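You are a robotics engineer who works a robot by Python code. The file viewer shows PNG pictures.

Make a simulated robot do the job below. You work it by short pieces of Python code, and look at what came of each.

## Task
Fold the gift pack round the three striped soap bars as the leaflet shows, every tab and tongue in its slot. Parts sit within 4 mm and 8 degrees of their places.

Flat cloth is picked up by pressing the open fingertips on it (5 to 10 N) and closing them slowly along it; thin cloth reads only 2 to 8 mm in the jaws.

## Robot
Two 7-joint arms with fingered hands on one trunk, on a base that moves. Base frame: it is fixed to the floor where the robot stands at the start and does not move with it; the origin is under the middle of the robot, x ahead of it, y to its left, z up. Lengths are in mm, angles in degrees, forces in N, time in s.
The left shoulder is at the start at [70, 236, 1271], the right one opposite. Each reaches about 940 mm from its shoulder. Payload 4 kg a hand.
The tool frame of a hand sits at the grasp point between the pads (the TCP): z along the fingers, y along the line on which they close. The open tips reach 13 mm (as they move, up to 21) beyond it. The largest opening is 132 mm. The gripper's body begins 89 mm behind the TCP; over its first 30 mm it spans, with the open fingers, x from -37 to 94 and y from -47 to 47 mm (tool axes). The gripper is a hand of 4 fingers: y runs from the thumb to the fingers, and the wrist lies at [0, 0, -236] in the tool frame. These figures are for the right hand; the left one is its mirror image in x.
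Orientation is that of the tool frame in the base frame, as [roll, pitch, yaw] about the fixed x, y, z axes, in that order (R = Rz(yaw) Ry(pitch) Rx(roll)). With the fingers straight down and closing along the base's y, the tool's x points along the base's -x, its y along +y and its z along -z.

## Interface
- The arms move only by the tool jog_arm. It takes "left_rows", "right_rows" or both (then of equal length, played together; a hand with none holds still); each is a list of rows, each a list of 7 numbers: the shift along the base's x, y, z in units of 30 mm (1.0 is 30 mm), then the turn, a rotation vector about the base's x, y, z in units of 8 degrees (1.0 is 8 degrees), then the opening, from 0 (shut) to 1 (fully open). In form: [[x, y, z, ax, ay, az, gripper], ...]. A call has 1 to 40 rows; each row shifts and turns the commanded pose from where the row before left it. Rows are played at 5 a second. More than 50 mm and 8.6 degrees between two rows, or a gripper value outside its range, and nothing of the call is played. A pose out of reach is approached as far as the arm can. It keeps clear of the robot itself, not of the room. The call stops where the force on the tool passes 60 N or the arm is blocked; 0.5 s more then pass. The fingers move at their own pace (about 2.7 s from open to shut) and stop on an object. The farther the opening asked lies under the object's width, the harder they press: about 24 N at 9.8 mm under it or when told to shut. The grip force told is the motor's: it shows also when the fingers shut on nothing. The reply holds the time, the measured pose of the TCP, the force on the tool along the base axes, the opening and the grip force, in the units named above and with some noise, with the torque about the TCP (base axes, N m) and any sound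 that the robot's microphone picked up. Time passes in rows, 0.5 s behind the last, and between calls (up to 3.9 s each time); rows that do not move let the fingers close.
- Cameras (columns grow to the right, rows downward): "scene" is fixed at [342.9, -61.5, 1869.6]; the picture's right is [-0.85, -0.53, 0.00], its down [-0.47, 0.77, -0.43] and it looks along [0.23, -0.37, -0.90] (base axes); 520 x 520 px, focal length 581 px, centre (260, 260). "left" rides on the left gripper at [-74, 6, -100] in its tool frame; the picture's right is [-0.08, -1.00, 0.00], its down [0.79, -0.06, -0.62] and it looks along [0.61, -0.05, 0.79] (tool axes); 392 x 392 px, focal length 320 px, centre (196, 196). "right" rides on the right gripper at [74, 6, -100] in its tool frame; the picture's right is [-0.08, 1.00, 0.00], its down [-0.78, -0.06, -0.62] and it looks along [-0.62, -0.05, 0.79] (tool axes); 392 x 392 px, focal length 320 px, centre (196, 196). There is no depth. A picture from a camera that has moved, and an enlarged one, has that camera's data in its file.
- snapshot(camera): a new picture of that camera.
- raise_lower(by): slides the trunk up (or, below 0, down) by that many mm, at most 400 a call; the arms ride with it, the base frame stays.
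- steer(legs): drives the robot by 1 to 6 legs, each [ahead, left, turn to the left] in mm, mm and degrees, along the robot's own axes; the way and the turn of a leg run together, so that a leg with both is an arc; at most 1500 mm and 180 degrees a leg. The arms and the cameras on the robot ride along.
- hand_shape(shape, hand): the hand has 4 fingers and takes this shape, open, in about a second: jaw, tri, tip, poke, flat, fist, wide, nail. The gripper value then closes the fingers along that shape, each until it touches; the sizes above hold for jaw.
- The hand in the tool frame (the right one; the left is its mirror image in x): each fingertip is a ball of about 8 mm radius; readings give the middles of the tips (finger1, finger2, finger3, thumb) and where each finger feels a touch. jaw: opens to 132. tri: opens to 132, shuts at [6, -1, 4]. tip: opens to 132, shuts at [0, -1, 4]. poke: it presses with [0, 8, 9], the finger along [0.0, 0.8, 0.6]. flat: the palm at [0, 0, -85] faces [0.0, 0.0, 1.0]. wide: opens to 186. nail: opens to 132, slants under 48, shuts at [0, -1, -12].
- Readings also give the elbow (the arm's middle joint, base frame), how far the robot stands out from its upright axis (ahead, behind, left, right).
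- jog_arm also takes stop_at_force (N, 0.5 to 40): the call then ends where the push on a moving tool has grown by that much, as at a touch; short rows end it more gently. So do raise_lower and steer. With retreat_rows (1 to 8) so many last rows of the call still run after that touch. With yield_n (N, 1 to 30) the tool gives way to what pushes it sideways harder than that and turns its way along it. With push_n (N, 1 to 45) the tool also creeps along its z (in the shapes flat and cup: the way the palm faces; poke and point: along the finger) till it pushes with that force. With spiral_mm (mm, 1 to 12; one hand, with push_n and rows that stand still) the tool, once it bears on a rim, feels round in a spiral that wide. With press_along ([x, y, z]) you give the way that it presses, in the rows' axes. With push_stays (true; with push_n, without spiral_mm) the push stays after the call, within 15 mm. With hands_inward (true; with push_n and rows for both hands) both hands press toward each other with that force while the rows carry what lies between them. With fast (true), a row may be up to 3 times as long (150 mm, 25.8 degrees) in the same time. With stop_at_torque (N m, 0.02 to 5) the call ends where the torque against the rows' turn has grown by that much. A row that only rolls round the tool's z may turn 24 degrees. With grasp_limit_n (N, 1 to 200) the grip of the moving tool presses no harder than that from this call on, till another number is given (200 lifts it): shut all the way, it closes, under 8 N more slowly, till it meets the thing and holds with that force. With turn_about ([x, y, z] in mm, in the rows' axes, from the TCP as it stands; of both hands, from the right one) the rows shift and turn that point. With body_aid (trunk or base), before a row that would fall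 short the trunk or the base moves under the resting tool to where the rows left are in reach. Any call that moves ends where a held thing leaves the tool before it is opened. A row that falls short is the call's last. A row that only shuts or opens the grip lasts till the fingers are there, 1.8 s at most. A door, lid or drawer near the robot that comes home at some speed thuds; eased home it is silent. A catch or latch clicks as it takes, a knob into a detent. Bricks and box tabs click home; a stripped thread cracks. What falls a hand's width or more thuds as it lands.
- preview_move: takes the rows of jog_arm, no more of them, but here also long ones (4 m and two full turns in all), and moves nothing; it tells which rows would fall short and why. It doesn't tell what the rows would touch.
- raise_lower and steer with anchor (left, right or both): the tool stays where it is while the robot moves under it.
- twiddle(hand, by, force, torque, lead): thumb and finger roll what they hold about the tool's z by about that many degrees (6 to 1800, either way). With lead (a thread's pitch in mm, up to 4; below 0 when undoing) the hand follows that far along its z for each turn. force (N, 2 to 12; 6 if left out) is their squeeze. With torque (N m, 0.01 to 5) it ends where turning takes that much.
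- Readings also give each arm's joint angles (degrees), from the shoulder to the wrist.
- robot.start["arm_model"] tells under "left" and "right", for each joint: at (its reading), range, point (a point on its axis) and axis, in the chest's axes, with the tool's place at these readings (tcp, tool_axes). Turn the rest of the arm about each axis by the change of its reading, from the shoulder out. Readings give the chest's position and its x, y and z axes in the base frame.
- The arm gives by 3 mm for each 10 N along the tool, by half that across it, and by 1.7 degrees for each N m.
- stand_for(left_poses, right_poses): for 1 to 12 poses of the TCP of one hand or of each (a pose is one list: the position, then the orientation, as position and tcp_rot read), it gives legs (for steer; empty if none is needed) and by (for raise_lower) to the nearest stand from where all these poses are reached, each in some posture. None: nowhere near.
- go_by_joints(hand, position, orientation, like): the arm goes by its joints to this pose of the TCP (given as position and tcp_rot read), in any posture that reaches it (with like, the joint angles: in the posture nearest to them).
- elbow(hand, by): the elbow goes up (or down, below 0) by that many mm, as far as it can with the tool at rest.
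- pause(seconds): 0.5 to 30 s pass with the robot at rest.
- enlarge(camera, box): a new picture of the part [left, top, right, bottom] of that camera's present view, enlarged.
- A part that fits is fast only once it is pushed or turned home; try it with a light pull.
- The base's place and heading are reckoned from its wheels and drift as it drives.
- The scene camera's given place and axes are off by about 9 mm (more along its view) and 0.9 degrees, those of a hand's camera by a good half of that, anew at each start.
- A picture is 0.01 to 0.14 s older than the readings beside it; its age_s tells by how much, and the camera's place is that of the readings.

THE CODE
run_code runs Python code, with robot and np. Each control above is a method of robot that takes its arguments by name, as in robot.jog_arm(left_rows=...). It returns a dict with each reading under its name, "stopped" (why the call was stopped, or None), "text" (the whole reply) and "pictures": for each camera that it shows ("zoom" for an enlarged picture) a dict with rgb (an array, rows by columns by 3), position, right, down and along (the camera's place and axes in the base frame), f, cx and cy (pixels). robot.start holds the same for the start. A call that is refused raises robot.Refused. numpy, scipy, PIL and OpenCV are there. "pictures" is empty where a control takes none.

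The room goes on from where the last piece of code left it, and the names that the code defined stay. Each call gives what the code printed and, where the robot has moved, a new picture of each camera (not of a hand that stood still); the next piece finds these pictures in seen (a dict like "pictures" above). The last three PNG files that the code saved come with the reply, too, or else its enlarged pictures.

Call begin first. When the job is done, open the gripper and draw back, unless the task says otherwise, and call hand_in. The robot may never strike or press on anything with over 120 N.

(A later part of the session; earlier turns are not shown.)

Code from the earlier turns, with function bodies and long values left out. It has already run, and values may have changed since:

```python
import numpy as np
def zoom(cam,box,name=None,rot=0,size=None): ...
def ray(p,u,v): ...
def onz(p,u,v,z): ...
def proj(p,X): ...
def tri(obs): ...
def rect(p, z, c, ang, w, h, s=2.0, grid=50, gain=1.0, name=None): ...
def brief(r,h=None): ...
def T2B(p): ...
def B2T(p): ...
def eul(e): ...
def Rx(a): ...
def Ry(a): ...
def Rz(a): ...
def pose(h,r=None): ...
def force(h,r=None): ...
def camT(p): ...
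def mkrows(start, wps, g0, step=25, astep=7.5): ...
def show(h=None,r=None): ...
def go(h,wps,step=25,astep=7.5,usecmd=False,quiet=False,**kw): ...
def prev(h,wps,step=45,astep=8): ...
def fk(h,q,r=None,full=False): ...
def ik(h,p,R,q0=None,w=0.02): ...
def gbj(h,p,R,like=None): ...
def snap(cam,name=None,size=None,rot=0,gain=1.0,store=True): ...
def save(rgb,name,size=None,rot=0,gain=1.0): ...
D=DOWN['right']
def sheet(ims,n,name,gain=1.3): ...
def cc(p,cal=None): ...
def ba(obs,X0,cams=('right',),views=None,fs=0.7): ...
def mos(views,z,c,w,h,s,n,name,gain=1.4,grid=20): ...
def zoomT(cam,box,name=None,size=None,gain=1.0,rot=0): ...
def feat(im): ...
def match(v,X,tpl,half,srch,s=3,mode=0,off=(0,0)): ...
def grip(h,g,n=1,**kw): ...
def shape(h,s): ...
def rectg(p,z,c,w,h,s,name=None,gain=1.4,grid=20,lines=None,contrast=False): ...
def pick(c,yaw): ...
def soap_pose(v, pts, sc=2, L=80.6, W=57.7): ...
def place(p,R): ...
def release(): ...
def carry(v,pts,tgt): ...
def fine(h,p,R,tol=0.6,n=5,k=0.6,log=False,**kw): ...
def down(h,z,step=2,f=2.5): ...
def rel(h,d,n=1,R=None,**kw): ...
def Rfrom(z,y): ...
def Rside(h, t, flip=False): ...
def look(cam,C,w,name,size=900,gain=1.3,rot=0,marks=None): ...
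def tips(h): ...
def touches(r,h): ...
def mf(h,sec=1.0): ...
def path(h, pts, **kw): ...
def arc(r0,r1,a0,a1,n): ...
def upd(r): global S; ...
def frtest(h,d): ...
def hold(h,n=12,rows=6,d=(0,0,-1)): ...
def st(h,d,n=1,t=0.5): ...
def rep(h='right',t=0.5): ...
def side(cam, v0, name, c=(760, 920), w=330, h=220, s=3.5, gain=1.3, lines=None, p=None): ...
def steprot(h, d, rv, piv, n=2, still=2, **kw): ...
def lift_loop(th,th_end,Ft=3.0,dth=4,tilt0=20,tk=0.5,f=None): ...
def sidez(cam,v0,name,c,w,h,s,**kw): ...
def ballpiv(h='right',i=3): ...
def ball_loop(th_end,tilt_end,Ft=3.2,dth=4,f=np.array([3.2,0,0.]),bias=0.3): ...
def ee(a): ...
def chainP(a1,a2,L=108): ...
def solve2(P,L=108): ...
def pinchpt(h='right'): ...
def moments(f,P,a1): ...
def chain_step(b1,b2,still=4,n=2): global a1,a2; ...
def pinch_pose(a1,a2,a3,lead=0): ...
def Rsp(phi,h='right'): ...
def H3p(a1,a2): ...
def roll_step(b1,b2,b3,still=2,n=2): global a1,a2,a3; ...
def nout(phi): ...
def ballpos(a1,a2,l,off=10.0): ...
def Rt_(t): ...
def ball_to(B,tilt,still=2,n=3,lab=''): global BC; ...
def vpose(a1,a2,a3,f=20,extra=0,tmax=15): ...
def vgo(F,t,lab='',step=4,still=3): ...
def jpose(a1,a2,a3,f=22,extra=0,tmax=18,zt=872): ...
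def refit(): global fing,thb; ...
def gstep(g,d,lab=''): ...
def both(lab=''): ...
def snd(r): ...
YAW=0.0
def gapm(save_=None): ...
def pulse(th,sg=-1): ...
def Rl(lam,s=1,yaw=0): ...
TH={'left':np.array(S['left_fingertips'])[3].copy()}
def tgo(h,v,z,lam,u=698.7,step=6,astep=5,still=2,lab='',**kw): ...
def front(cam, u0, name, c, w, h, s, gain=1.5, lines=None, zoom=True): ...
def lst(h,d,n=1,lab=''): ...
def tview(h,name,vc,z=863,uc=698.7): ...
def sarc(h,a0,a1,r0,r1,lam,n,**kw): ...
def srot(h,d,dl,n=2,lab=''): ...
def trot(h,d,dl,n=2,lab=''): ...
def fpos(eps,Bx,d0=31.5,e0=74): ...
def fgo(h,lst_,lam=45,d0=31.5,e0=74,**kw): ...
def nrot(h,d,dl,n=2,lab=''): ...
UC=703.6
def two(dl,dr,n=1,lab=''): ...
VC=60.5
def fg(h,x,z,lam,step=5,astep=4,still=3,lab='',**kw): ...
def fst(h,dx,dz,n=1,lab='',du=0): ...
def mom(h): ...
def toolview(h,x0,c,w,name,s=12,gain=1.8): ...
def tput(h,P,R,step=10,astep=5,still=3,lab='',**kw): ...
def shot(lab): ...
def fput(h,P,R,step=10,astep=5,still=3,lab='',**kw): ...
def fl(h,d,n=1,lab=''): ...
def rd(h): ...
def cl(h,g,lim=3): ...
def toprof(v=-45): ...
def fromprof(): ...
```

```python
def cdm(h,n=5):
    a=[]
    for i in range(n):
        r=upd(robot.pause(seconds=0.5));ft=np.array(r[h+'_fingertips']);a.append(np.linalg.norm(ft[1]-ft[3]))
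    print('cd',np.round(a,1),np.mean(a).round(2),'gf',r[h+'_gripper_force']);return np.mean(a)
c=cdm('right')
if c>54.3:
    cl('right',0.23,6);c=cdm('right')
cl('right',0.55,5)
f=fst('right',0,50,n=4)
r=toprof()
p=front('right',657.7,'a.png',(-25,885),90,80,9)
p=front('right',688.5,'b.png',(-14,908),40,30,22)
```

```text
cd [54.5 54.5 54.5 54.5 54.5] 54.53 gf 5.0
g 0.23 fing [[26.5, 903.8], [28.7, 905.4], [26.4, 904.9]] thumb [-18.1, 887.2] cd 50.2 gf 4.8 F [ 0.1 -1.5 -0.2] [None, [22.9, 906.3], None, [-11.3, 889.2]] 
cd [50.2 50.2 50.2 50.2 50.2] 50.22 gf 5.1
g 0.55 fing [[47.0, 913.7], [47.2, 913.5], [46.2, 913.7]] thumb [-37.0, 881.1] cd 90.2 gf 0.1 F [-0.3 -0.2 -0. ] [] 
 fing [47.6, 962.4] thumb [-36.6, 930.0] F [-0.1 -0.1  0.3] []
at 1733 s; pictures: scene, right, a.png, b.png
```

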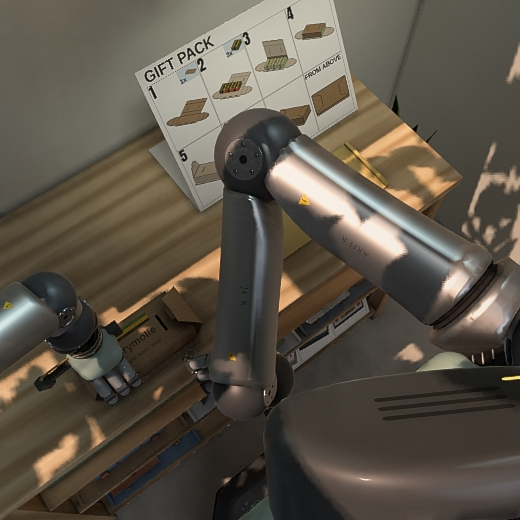

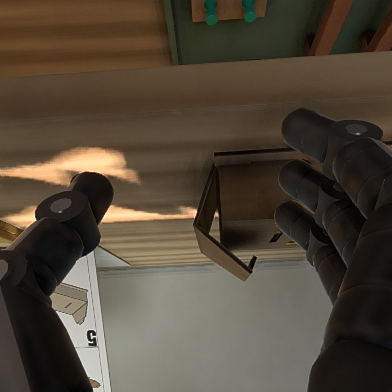

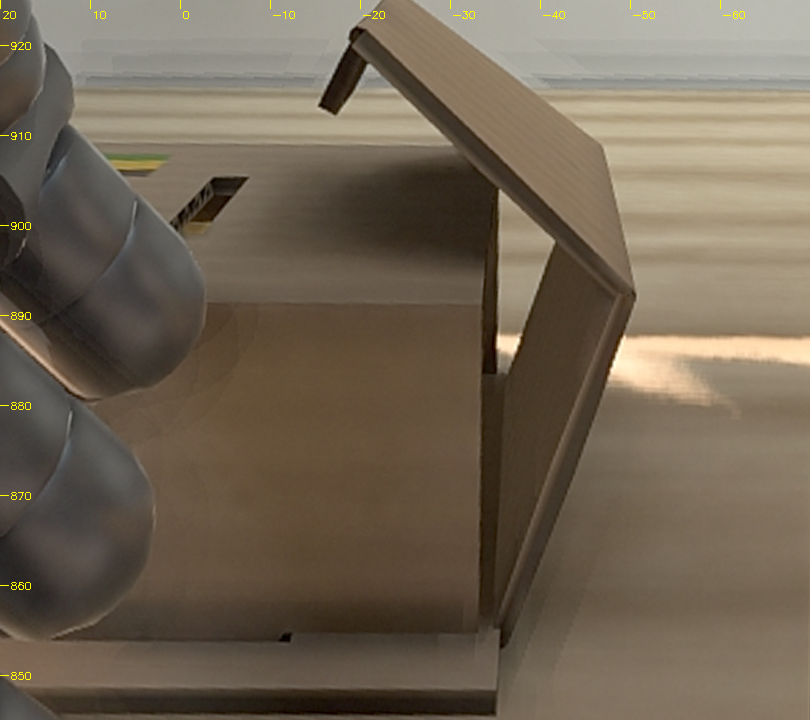

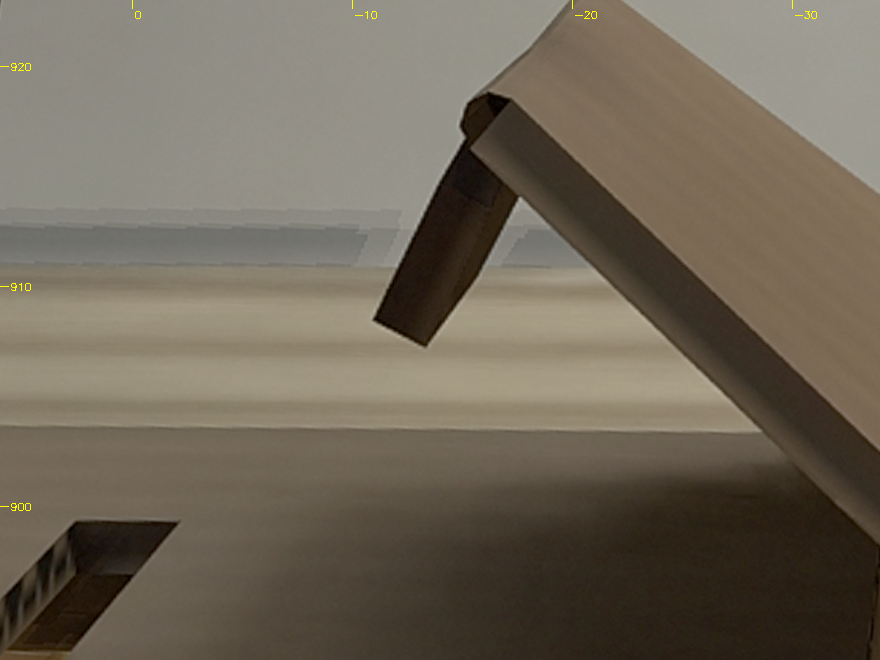

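```python
r=fromprof()
r=go('right',[((700,-50,975),Rl(38,-1),0.22),(None,None,None,6)],step=15,astep=6,quiet=True,grasp_limit_n=200);r=upd(robot.pause(seconds=1.0));print(rd('right'))
def tg(h,x,z,lam,step=5,astep=4,still=3,lab='',**kw):
    s=1 if h=='left' else -1;R=Rl(lam,s,YAW)
    r=go(h,[(np.array([UC,VC+s*(96.3-x),z])-R@TH[h],R),(None,None,None,still)],step=step,astep=astep,quiet=True,**kw)
    f=B2T(r.get(h+'_mean force',r[h+'_force']));t=tips(h);X=lambda p:[round(float(96.3-s*(p[1]-VC)),1),round(float(p[2]),1)]
    print(lab,'fing',X(t[1]),'thumb',X(t[3]),'F',f.round(1),[None if a is None else X(a) for a in touches(r,h) or []],r['stopped'] or '','REACH' if 'reach' in r['text'] else '',snd(r) or '');return f
f=tg('right',-34,915,42,step=10)
f=tg('right',-32,887,42,step=6)
f=tg('right',-22,886,40)
f=tg('right',-14,886,38)
p=look('right',(690,VC-96.3+20,897),110,'a.png',size=800,gain=1.8)
```

```text
[[ 23.   23.2   6.2]
 [ -0.2  22.    3.9]
 [-23.3  21.8   4.8]
 [ -0.4 -24.1   3. ]]
 fing [-0.7, 945.2] thumb [-35.7, 915.3] F [ 0.5 -0.1 -0.3] []   
 fing [3.7, 918.2] thumb [-31.1, 887.9] F [-0.2 -0.1  0.3] []   
 fing [11.6, 912.5] thumb [-24.1, 883.3] F [-0.  -0.5  0.2] []   
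 fing [24.8, 914.6] thumb [-13.2, 886.4] F [-0.2 -1.3  0.3] [None, None, None, [-4.3, 886.5]]
at 1746 s; pictures: scene, right, a.png
```

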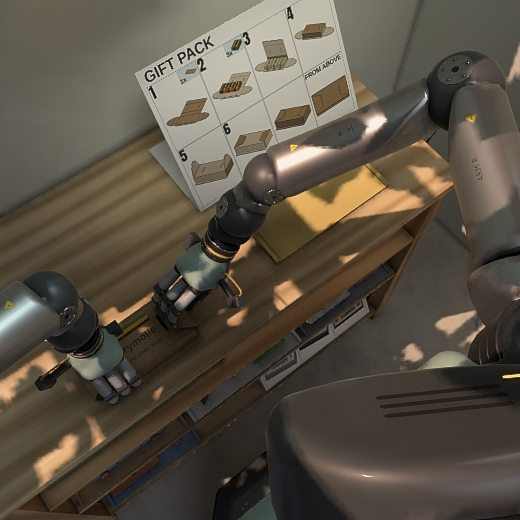

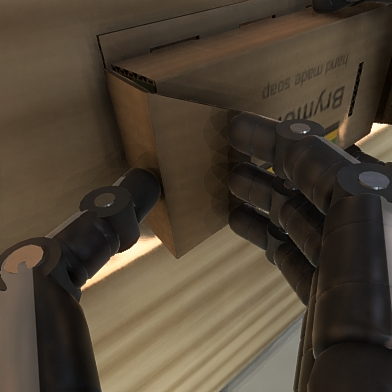

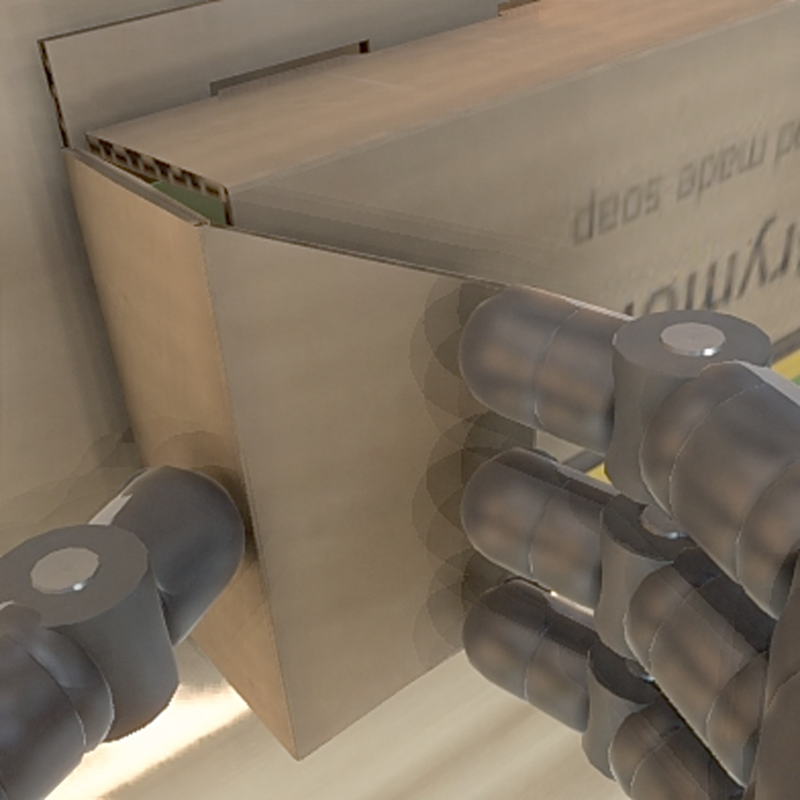

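```python
for i in range(5):
    f=fst('right',1.5,0)
    if f[1]<-3: break
p=look('right',(690,VC-96.3+20,897),110,'a.png',size=800,gain=1.8)
```

```text
fing [24.2, 915.8] thumb [-13.8, 887.6] F [-0.4 -1.3  0.3] [None, None, None, [-4.8, 887.8]] 
 fing [27.2, 915.3] thumb [-9.5, 886.7] F [-0.1 -1.7 -0.2] [None, None, None, [-0.5, 887.9]] 
 fing [27.4, 915.6] thumb [-9.8, 887.8] F [-0.5 -2.4 -0.1] [None, None, None, [-1.0, 887.8]] 
 fing [29.3, 914.9] thumb [-7.5, 886.7] F [-1.  -3.9  0.9] [None, None, None, [0.2, 886.0]]
at 1750 s; pictures: scene, right, a.png
```

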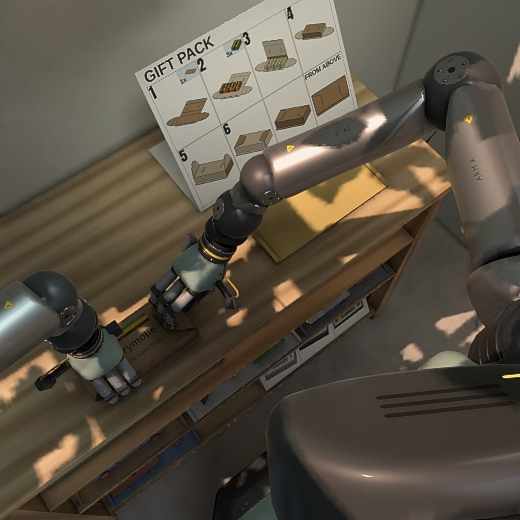

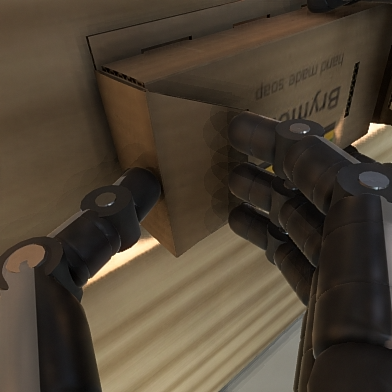

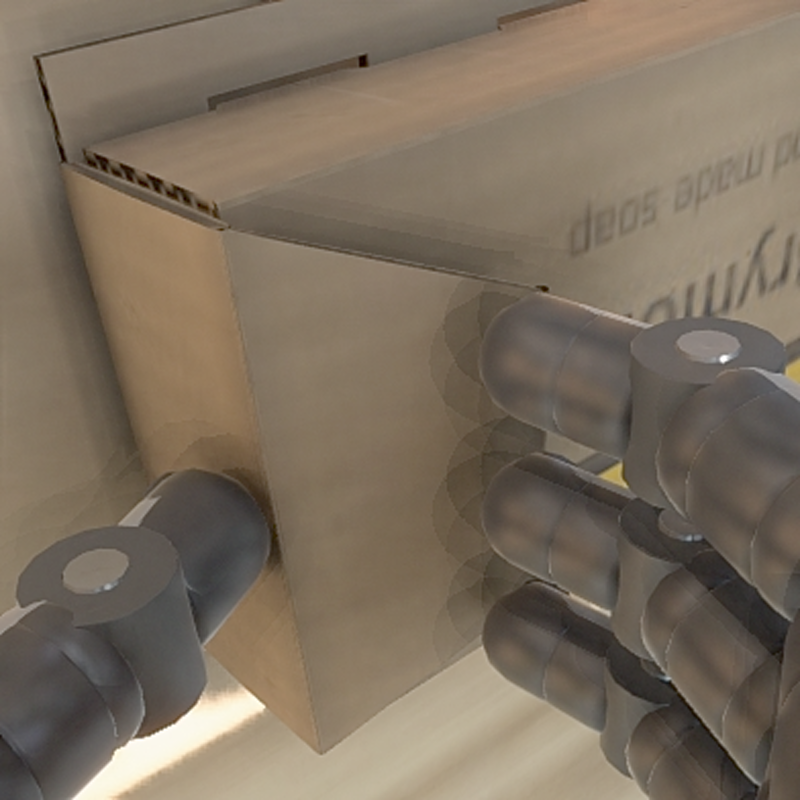

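```python
def tr(h,dx,dz,dl,n=2,lab=''):
    s=1 if h=='left' else -1;piv=tips(h)[3]-pose(h)[0]
    r,f=steprot(h,np.array([0,-s*dx,dz],float),np.array([-s*dl,0,0.]),piv,n=n,still=4);t=tips(h)
    X=lambda p:[round(float(96.3-s*(p[1]-VC)),1),round(float(p[2]),1)]
    R=pose(h)[1];lam=np.degrees(np.arcsin(R[2,1]))
    print(lab,'lam %.1f'%lam,'fing',X(t[:3].mean(0)),'thumb',X(t[3]),'F',f.round(1),[None if a is None else X(a) for a in touches(r,h) or []],r['stopped'] or '',snd(r) or '');return f
f=tr('right',-0.5,0,-3)
f=tr('right',0,0,-3)
p=look('right',(690,VC-96.3+20,897),110,'b.png',size=800,gain=1.8)
f=tr('right',0,0,-2.5)
p=look('right',(690,VC-96.3+20,897),110,'a.png',size=800,gain=1.8)
```

```text
lam 34.6 fing [31.6, 913.0] thumb [-6.3, 887.8] F [-0.3 -3.5  0.3] [None, None, None, [1.3, 888.3]]  
 lam 31.9 fing [32.6, 911.5] thumb [-6.4, 888.1] F [-0.2 -3.1  0.1] [None, None, None, [-0.3, 887.2]]  
 lam 29.2 fing [33.3, 910.1] thumb [-6.7, 888.5] F [-0.7 -2.7  0.7] [None, None, None, [0.7, 887.9]]
at 1754 s; pictures: scene, right, b.png, a.png
```

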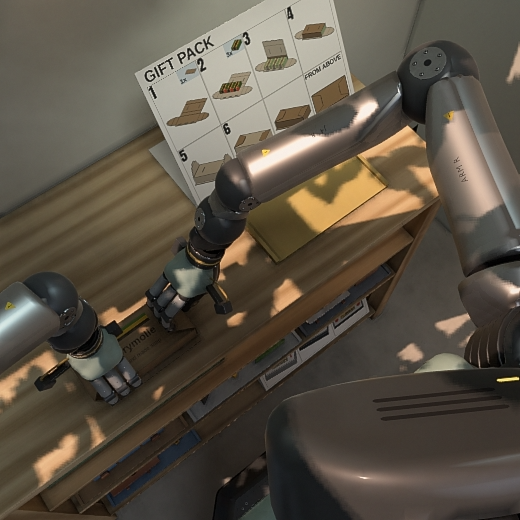

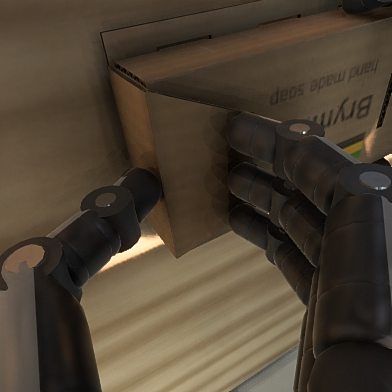

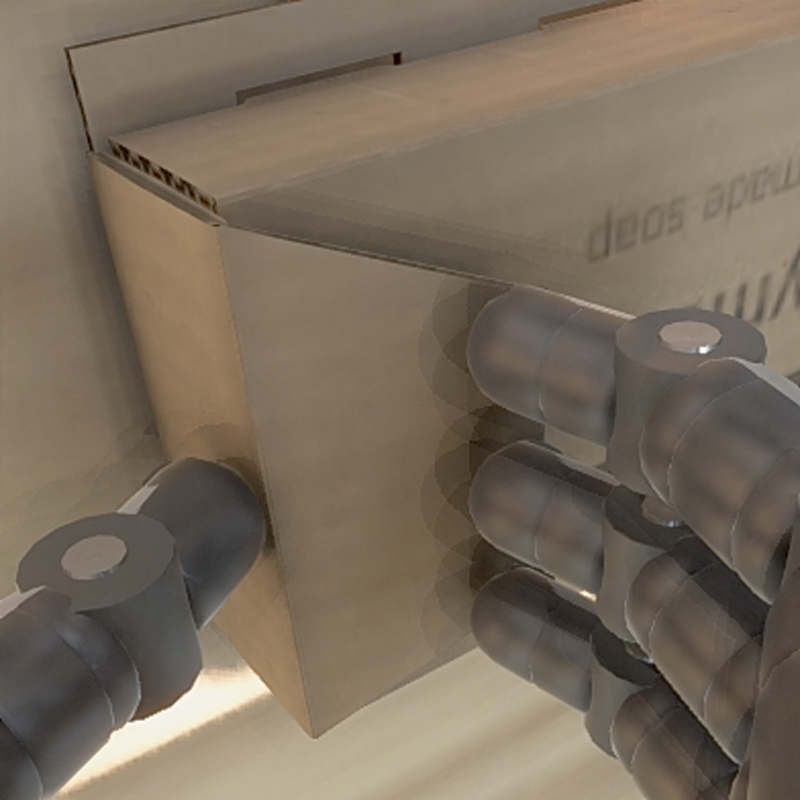

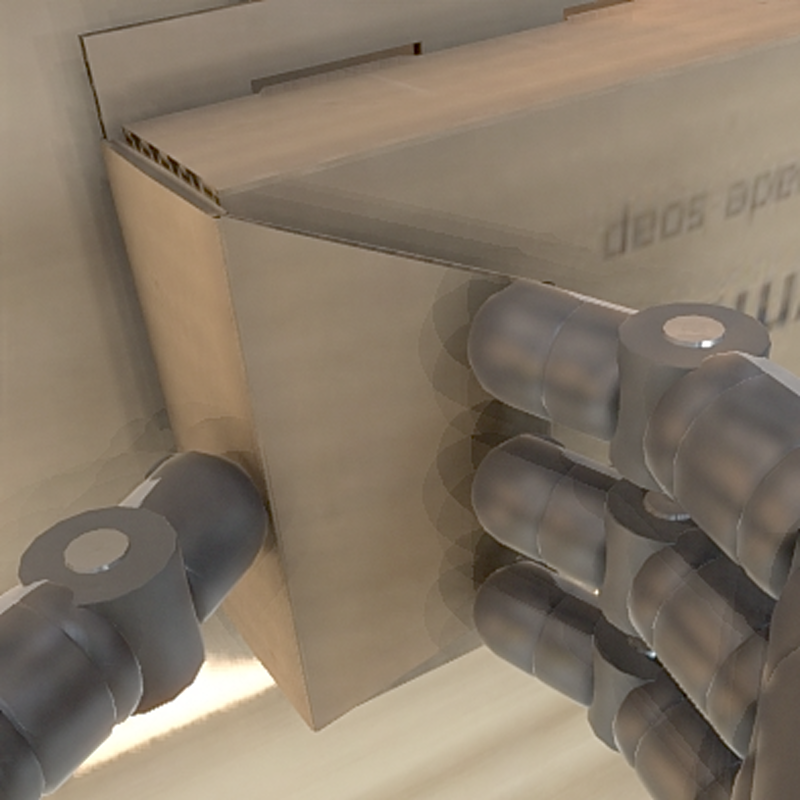

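```python
for i in range(4):
    f=fst('right',-1.6,0)
    if tips('right')[3][1]<VC-96.3-11.5: break
p=look('right',(690,VC-96.3+20,897),110,'a.png',size=800,gain=1.8)
```

```text
fing [32.1, 909.4] thumb [-8.6, 887.0] F [-0.1 -1.1  1. ] [None, None, None, [-0.1, 887.4]] 
 fing [31.7, 909.9] thumb [-9.5, 886.9] F [ 0.1 -0.6  0.5] [[36.3, 899.7], None, None, [-0.7, 887.2]] 
 fing [29.7, 911.2] thumb [-11.4, 888.3] F [ 0.1 -0.3  0.2] [[33.8, 901.5], None, None, None] 
 fing [27.6, 909.6] thumb [-13.6, 886.8] F [ 0.4 -0.2  0.7] [[31.8, 899.4], None, None, None]
at 1759 s; pictures: scene, right, a.png
```

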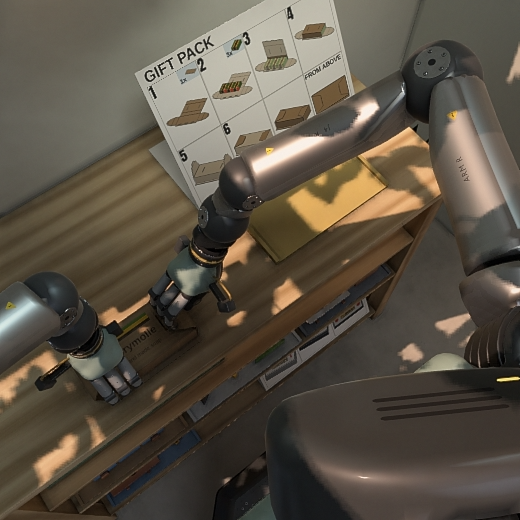

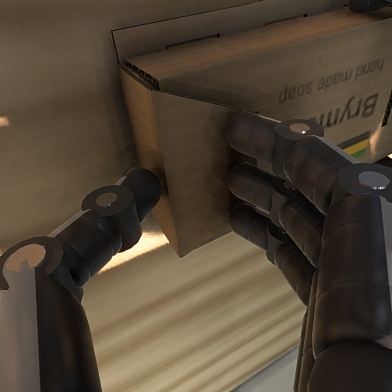

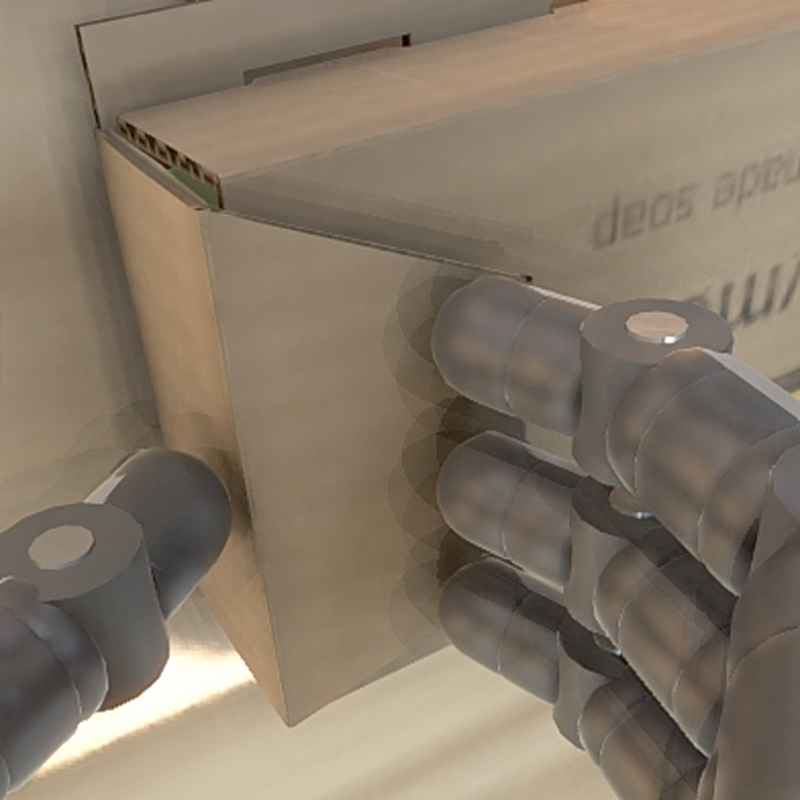

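```python
r=upd(robot.pause(seconds=3))
for i in range(5):
    f=fst('right',1.6,0)
    if f[1]<-1.6: break
f=tr('right',0,0,12,n=4)
f=fst('right',-22,0,n=5)
f=fst('right',0,55,n=4)
r=toprof()
p=front('right',657.7,'a.png',(-25,885),90,80,9)
p=front('right',688.5,'b.png',(-14,910),40,30,22)
```

```text
fing [29.8, 909.8] thumb [-11.4, 886.9] F [-0.  -0.6  0.6] [[34.0, 899.9], None, None, [-3.1, 887.6]] 
 fing [31.4, 911.3] thumb [-9.8, 888.4] F [ 0.  -1.   0.8] [None, None, None, [-1.8, 888.4]] 
 fing [33.1, 910.6] thumb [-8.5, 888.6] F [ 0.  -1.6  1. ] [None, None, None, [-0.6, 888.5]] 
 lam 40.9 fing [28.0, 917.7] thumb [-8.0, 888.3] F [ 0.2 -2.  -0.3] [None, None, None, [-0.7, 888.1]]  
 fing [6.8, 918.4] thumb [-29.8, 888.5] F [0.3 0.2 0.3] [] 
 fing [5.7, 972.9] thumb [-31.0, 943.0] F [-0.1 -0.1 -0.1] []
at 1776 s; pictures: scene, right, a.png, b.png
```

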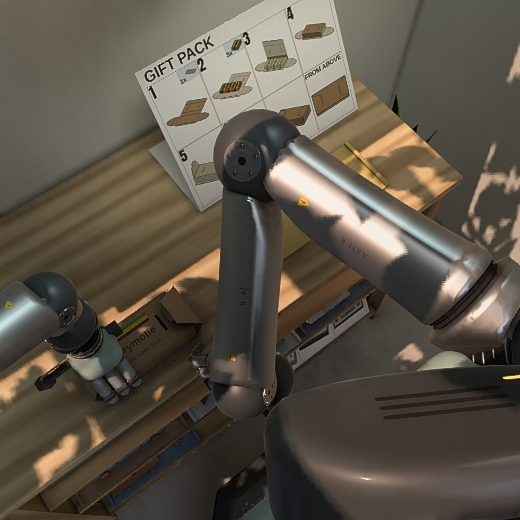

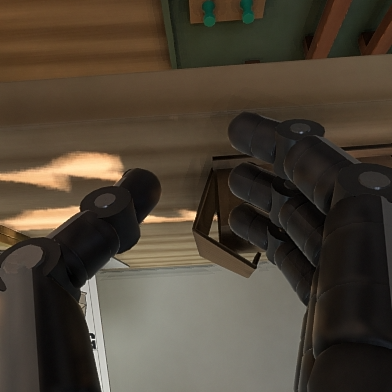

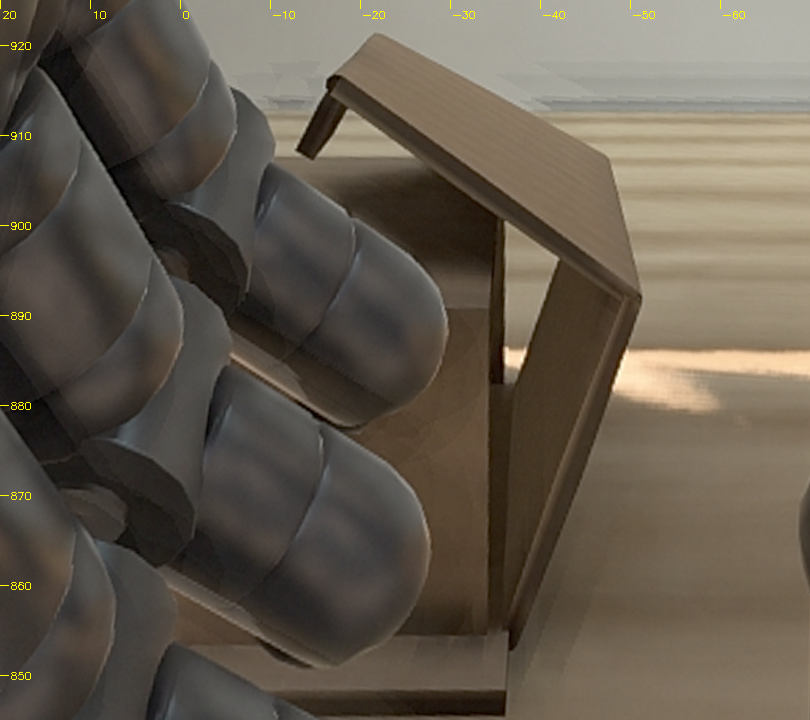

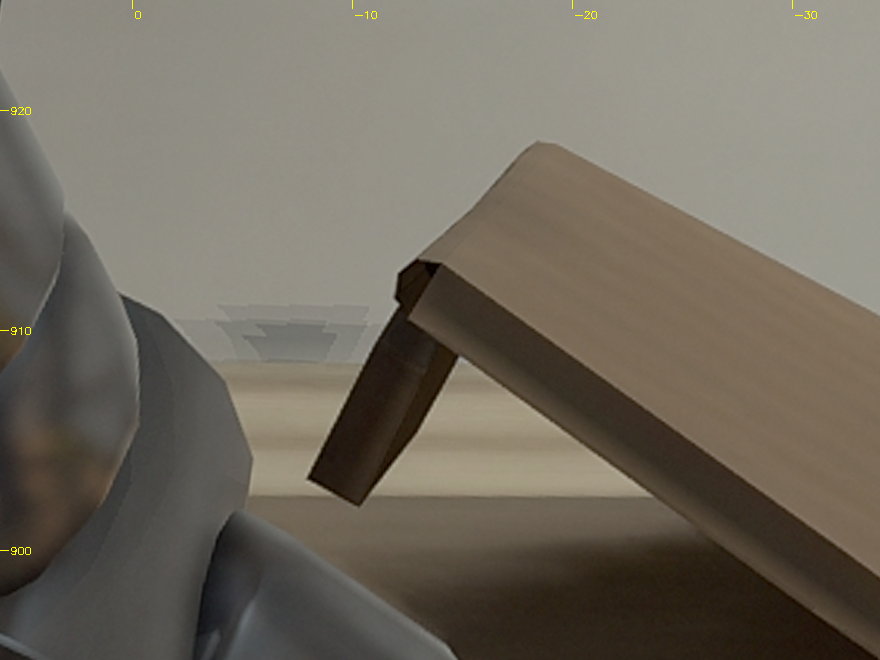

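```python
r=fromprof()
r=go('right',[((700,-50,975),Rl(42,-1)),(None,None,None,2)],step=15,astep=6,quiet=True);rd('right')
f=tg('right',-34,920,46,step=10)
f=tg('right',-32,887,46,step=6)
f=tg('right',-22,886.5,44)
f=tg('right',-14,886.5,40)
for i in range(6):
    f=fst('right',1.5,0)
    if f[1]<-3: break
f=tr('right',0,0,-4)
f=tr('right',0,0,-3.5)
f=tr('right',0,0,-3)
p=look('right',(690,VC-96.3+20,897),110,'a.png',size=800,gain=1.8)
```

```text
fing [1.2, 956.1] thumb [-32.7, 923.1] F [0.6 0.3 0.3] []   
 fing [2.7, 919.4] thumb [-31.1, 886.4] F [ 0.1 -0.1  0.4] []   
 fing [14.2, 918.1] thumb [-20.7, 886.2] F [-0.3 -0.3 -0.1] []   
 fing [21.6, 916.3] thumb [-16.2, 886.2] F [ 0.1 -1.2  0.3] [None, None, None, [-6.9, 886.2]]   
 fing [23.2, 917.0] thumb [-14.0, 887.6] F [ 0.1 -1.5 -0.6] [None, None, None, [-5.0, 888.3]] 
 fing [25.4, 915.9] thumb [-11.8, 886.5] F [-0.1 -1.4  0.2] [None, None, None, [-2.9, 887.3]] 
 fing [26.7, 915.6] thumb [-11.0, 886.0] F [ 0.3 -1.1 -0.5] [None, None, None, [-1.7, 885.4]] 
 fing [25.9, 916.3] thumb [-10.3, 885.8] F [ 0.3 -1.6 -0.1] [None, None, None, [-2.2, 886.0]] 
 fing [28.6, 915.8] thumb [-7.6, 885.4] F [-0.1 -2.6  0.8] [None, None, None, [0.6, 885.3]] 
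 fing [29.2, 916.1] thumb [-7.4, 887.2] F [-0.8 -3.3  0.5] [None, None, None, [0.2, 885.9]] 
 lam 35.8 fing [31.9, 912.8] thumb [-7.8, 886.0] F [-0.1 -3.3  0.9] [None, None, None, [-0.2, 885.9]]  
 lam 32.6 fing [31.9, 910.5] thumb [-9.2, 886.0] F [ 0.3 -4.1  0.8] [None, None, None, [-0.7, 886.2]]  
 lam 29.6 fing [34.5, 907.4] thumb [-6.1, 885.2] F [-0.2 -3.3 -0.3] [None, None, [38.9, 899.1], [0.2, 884.5]]
at 1797 s; pictures: scene, right, a.png
```

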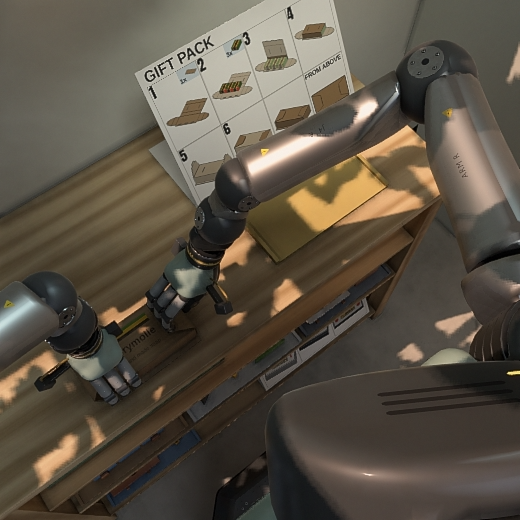

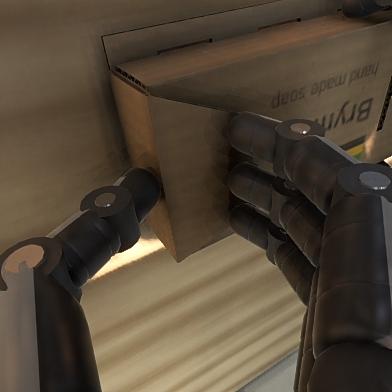

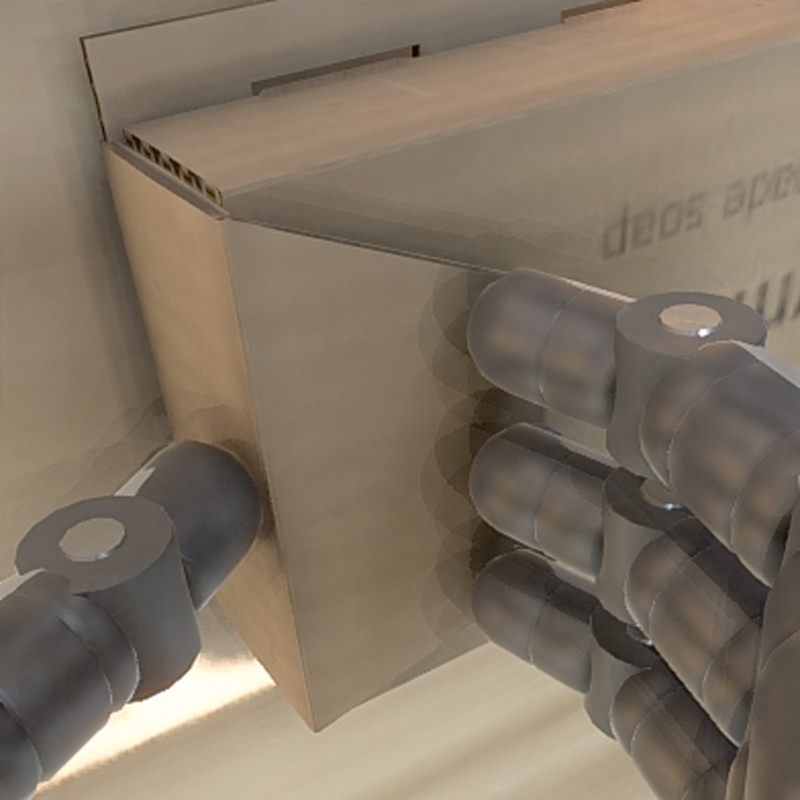

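```python
r=rel('right',(0,0.3,-6),1);print(snd(r),r['stopped'])
f=fst('right',0,0)
for i in range(4):
    if f[2]>8: break
    f=fst('right',0,-1.5)
p=look('right',(690,VC-96.3+20,897),110,'a.png',size=800,gain=1.8)
```

```text
['heard: click'] None
 fing [34.5, 905.7] thumb [-7.2, 882.1] F [-0.8 -5.9  7. ] [[38.3, 896.6], [38.9, 896.6], [38.5, 896.9], [1.3, 882.8]] 
 fing [32.6, 902.4] thumb [-8.7, 880.1] F [-0.6 -5.   6.1] [None, [35.6, 895.3], None, [-1.2, 881.1]] 
 fing [34.0, 902.2] thumb [-7.8, 878.7] F [ 0.1 -5.8  7.2] [[38.1, 892.3], [37.3, 892.8], None, [-0.2, 879.1]] 
 fing [33.2, 901.9] thumb [-7.4, 880.1] F [-0.5 -5.4 10. ] [[38.1, 893.7], [37.7, 893.8], [38.3, 893.7], [-0.8, 879.2]]
at 1802 s; pictures: scene, right, a.png
```

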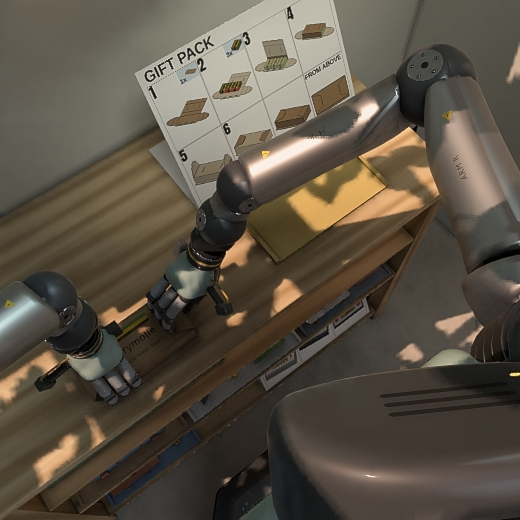

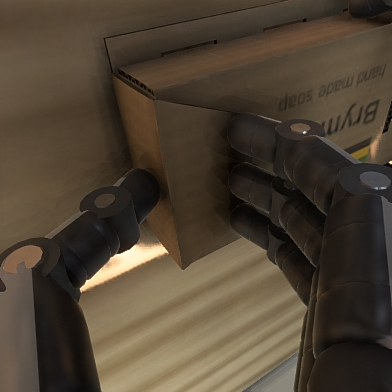

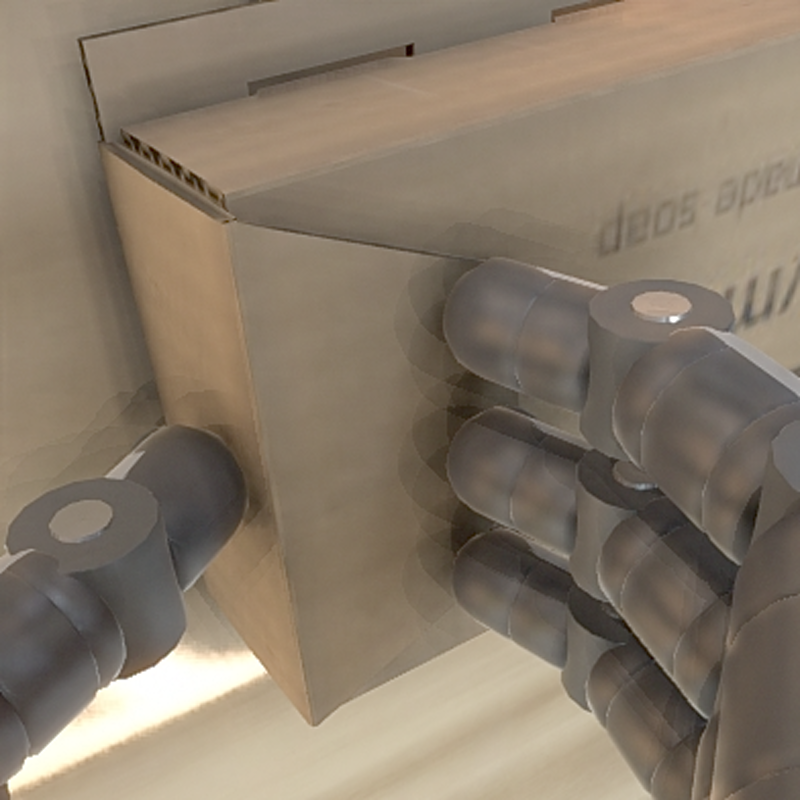

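```python
r=upd(robot.pause(seconds=2))
f=fst('right',-1.5,2)
f=tr('right',0,0,12,n=4)
f=fst('right',-14,0,n=4)
f=fst('right',0,60,n=4)
r=grip('right',0.55,1)
r=toprof(-35)
p=front('right',657.7,'a.png',(-20,880),80,70,11)
p=front('right',688.5,'b.png',(0,895),40,24,22)
```

```text
fing [34.4, 902.3] thumb [-7.7, 879.4] F [ 0.4 -3.6  6.6] [[37.3, 893.9], [38.0, 893.4], [38.5, 891.6], [0.5, 878.3]] 
 lam 41.6 fing [28.2, 907.4] thumb [-8.1, 877.1] F [-0.2 -3.3  0.8] [None, None, None, [0.0, 876.4]]  
 fing [15.0, 909.1] thumb [-21.3, 877.8] F [-0.2 -0.   0.1] [] 
 fing [14.8, 969.7] thumb [-21.5, 938.4] F [-0.2  0.2  0.2] []
at 1816 s; pictures: scene, right, a.png, b.png
```

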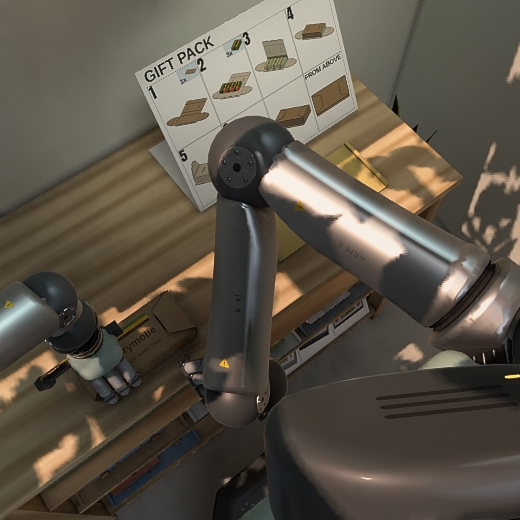

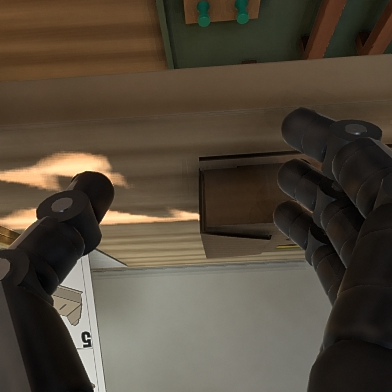

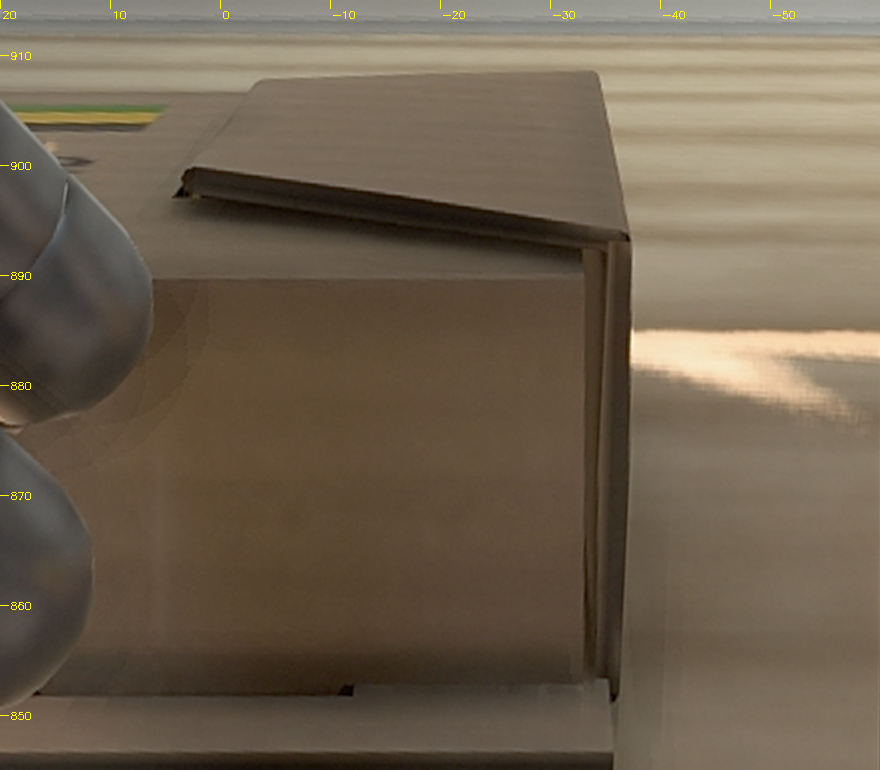

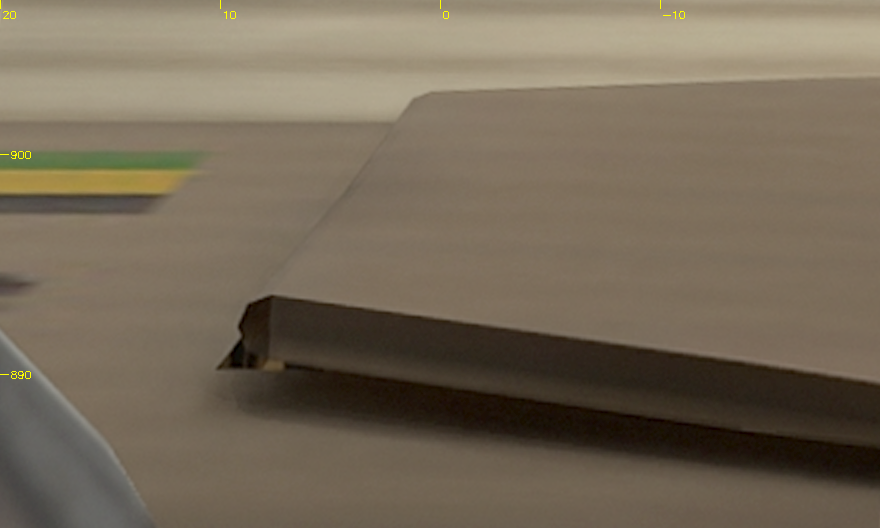

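```python
r=fromprof()
r=go('right',[((670,-40,985),Rz(45)@D,0.88),((700,-10,975),Rt_(0.3)),(None,None,None,4)],step=18,astep=6,quiet=True,grasp_limit_n=200)
z=zoomT('scene',[40,240,270,470]);rectg(z,853,(690,60),260,130,4.4,'b.png')
print(tips('right').round(1),tips('left').round(1))
```

```text
[[631.9 -33.7 968.5]
 [632.5  -9.8 968.9]
 [632.8  12.5 969.2]
 [766.3 -10.6 970.3]] [[649.  145.9 870.3]
 [649.  123.2 870.9]
 [650.3  99.4 870.8]
 [758.1 121.9 871.3]]
at 1823 s; pictures: scene, right, b.png
```

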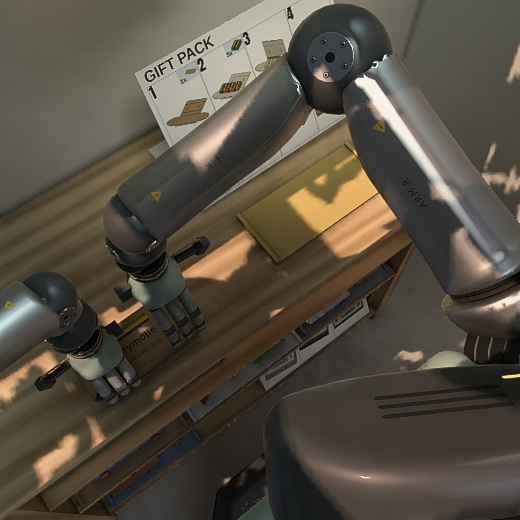

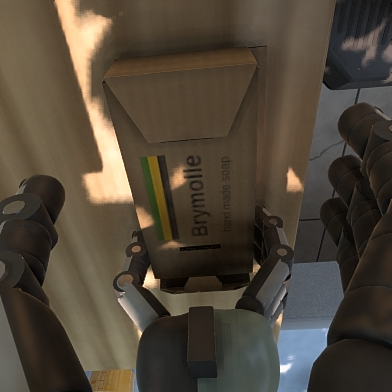

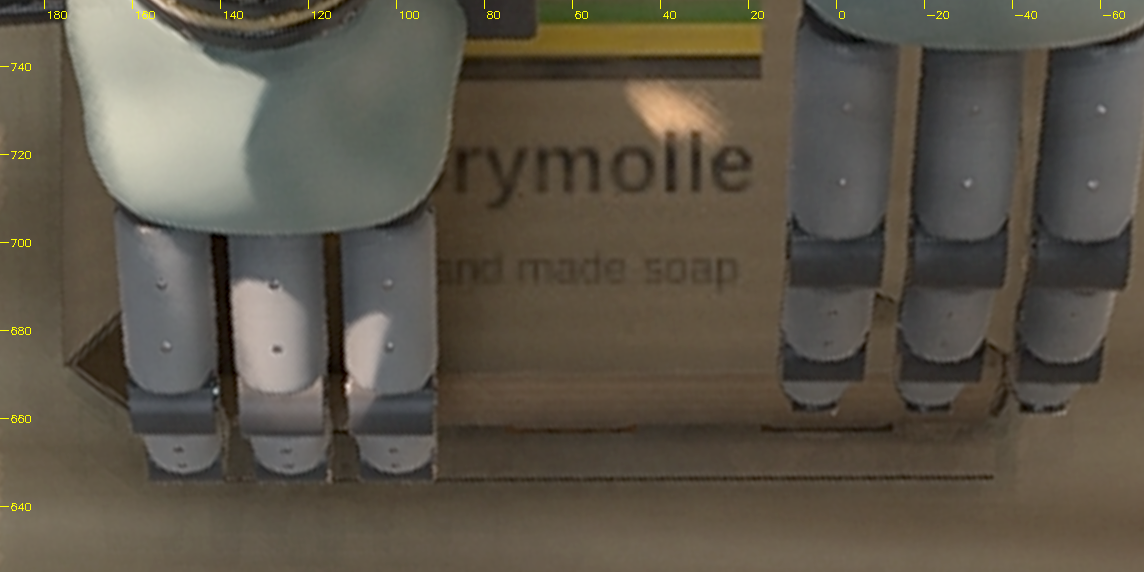

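```python
r=go('right',[((703,-1,925),Rt_(0.3)),((703,-1,874.5),Rt_(0.3)),(None,None,None,2)],step=10,quiet=True)
fine('right',(703,-1,874.5),Rt_(0.3),n=2)
r=grip('left',0.88,1,grasp_limit_n=200);print(snd(r))
r=grip('right',0.5,2,grasp_limit_n=5);r=grip('right',0.5,2,grasp_limit_n=10);print(snd(r))
r=upd(robot.pause(seconds=1.5));print(tips('right').round(1),touches(r,'right'),r['right_gripper_force'],B2T(r['right_mean force']).round(1))
f=lst('left',(0,0,80),n=5)
p=look('right',(700,VC+60,895),130,'a.png',size=800,gain=1.8)
```

```text
[]
[]
[[ 6.527e+02 -2.450e+01  8.699e+02]
 [ 6.537e+02 -1.500e+00  8.693e+02]
 [ 6.536e+02  2.200e+01  8.704e+02]
 [ 7.619e+02 -5.000e-01  8.711e+02]] [[659.5, -24.1, 869.5], [660.0, -0.8, 869.4], [659.6, 21.4, 870.1], [753.4, -1.8, 888.9]] 9.8 [-0.   0.5 -0.2]
 thumb [770.8 121.7 951. ] mid [636.3 121.2 950.4] F [ 0.2  0.2 -0.3] None
at 1835 s; pictures: scene, right, left, a.png
```

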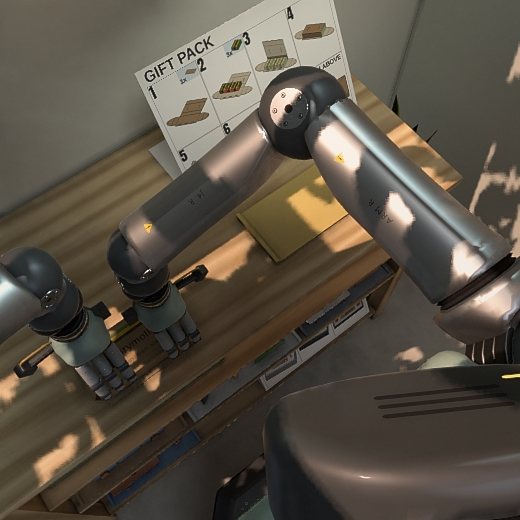

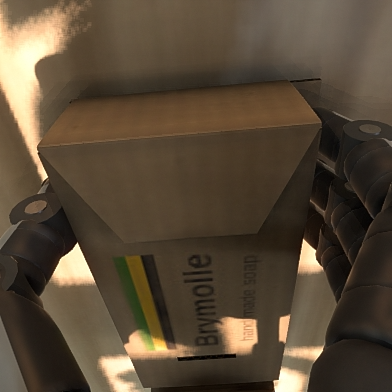

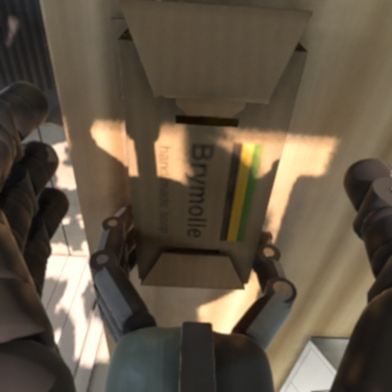

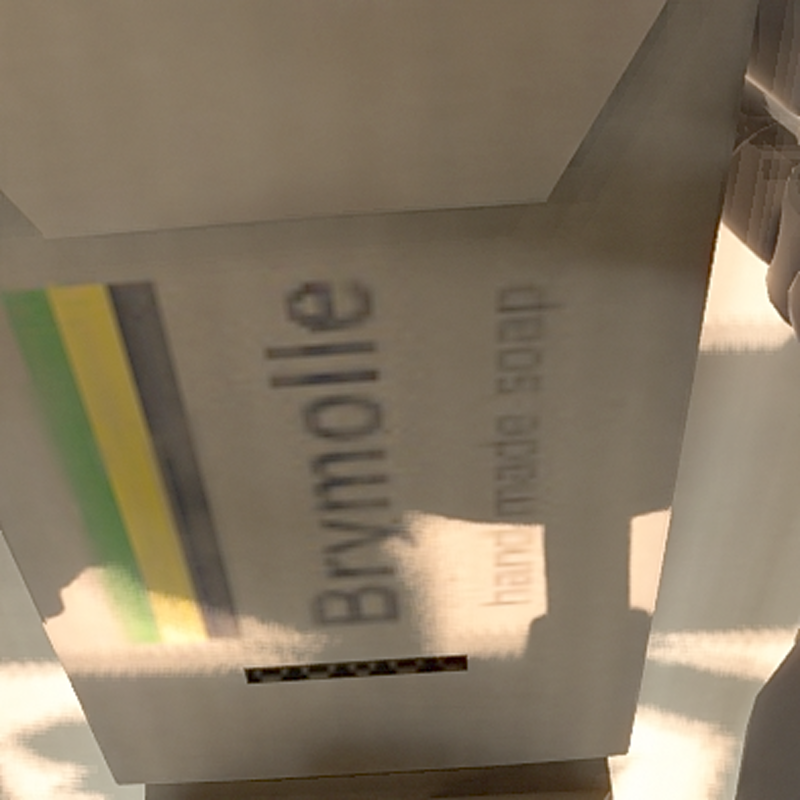

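```python
DL=Rl(0,1)
wl=[((690,150,985),Rz(45)@Rt_(0),0.55),((650,165,985),DL),((605,160,935),Ry(-25)@DL),((602,166,890),Ry(-32)@DL)]
prev('left',wl)
```

```text
every row is in reach
left fingertips at the last pose, as now bent (base frame): [[584.0, -105.0, 872.0], [602.0, -111.0, 885.0], [620.0, -118.0, 896.0], [647.0, 15.0, 886.0]]
at 1835 s; pictures: scene
```

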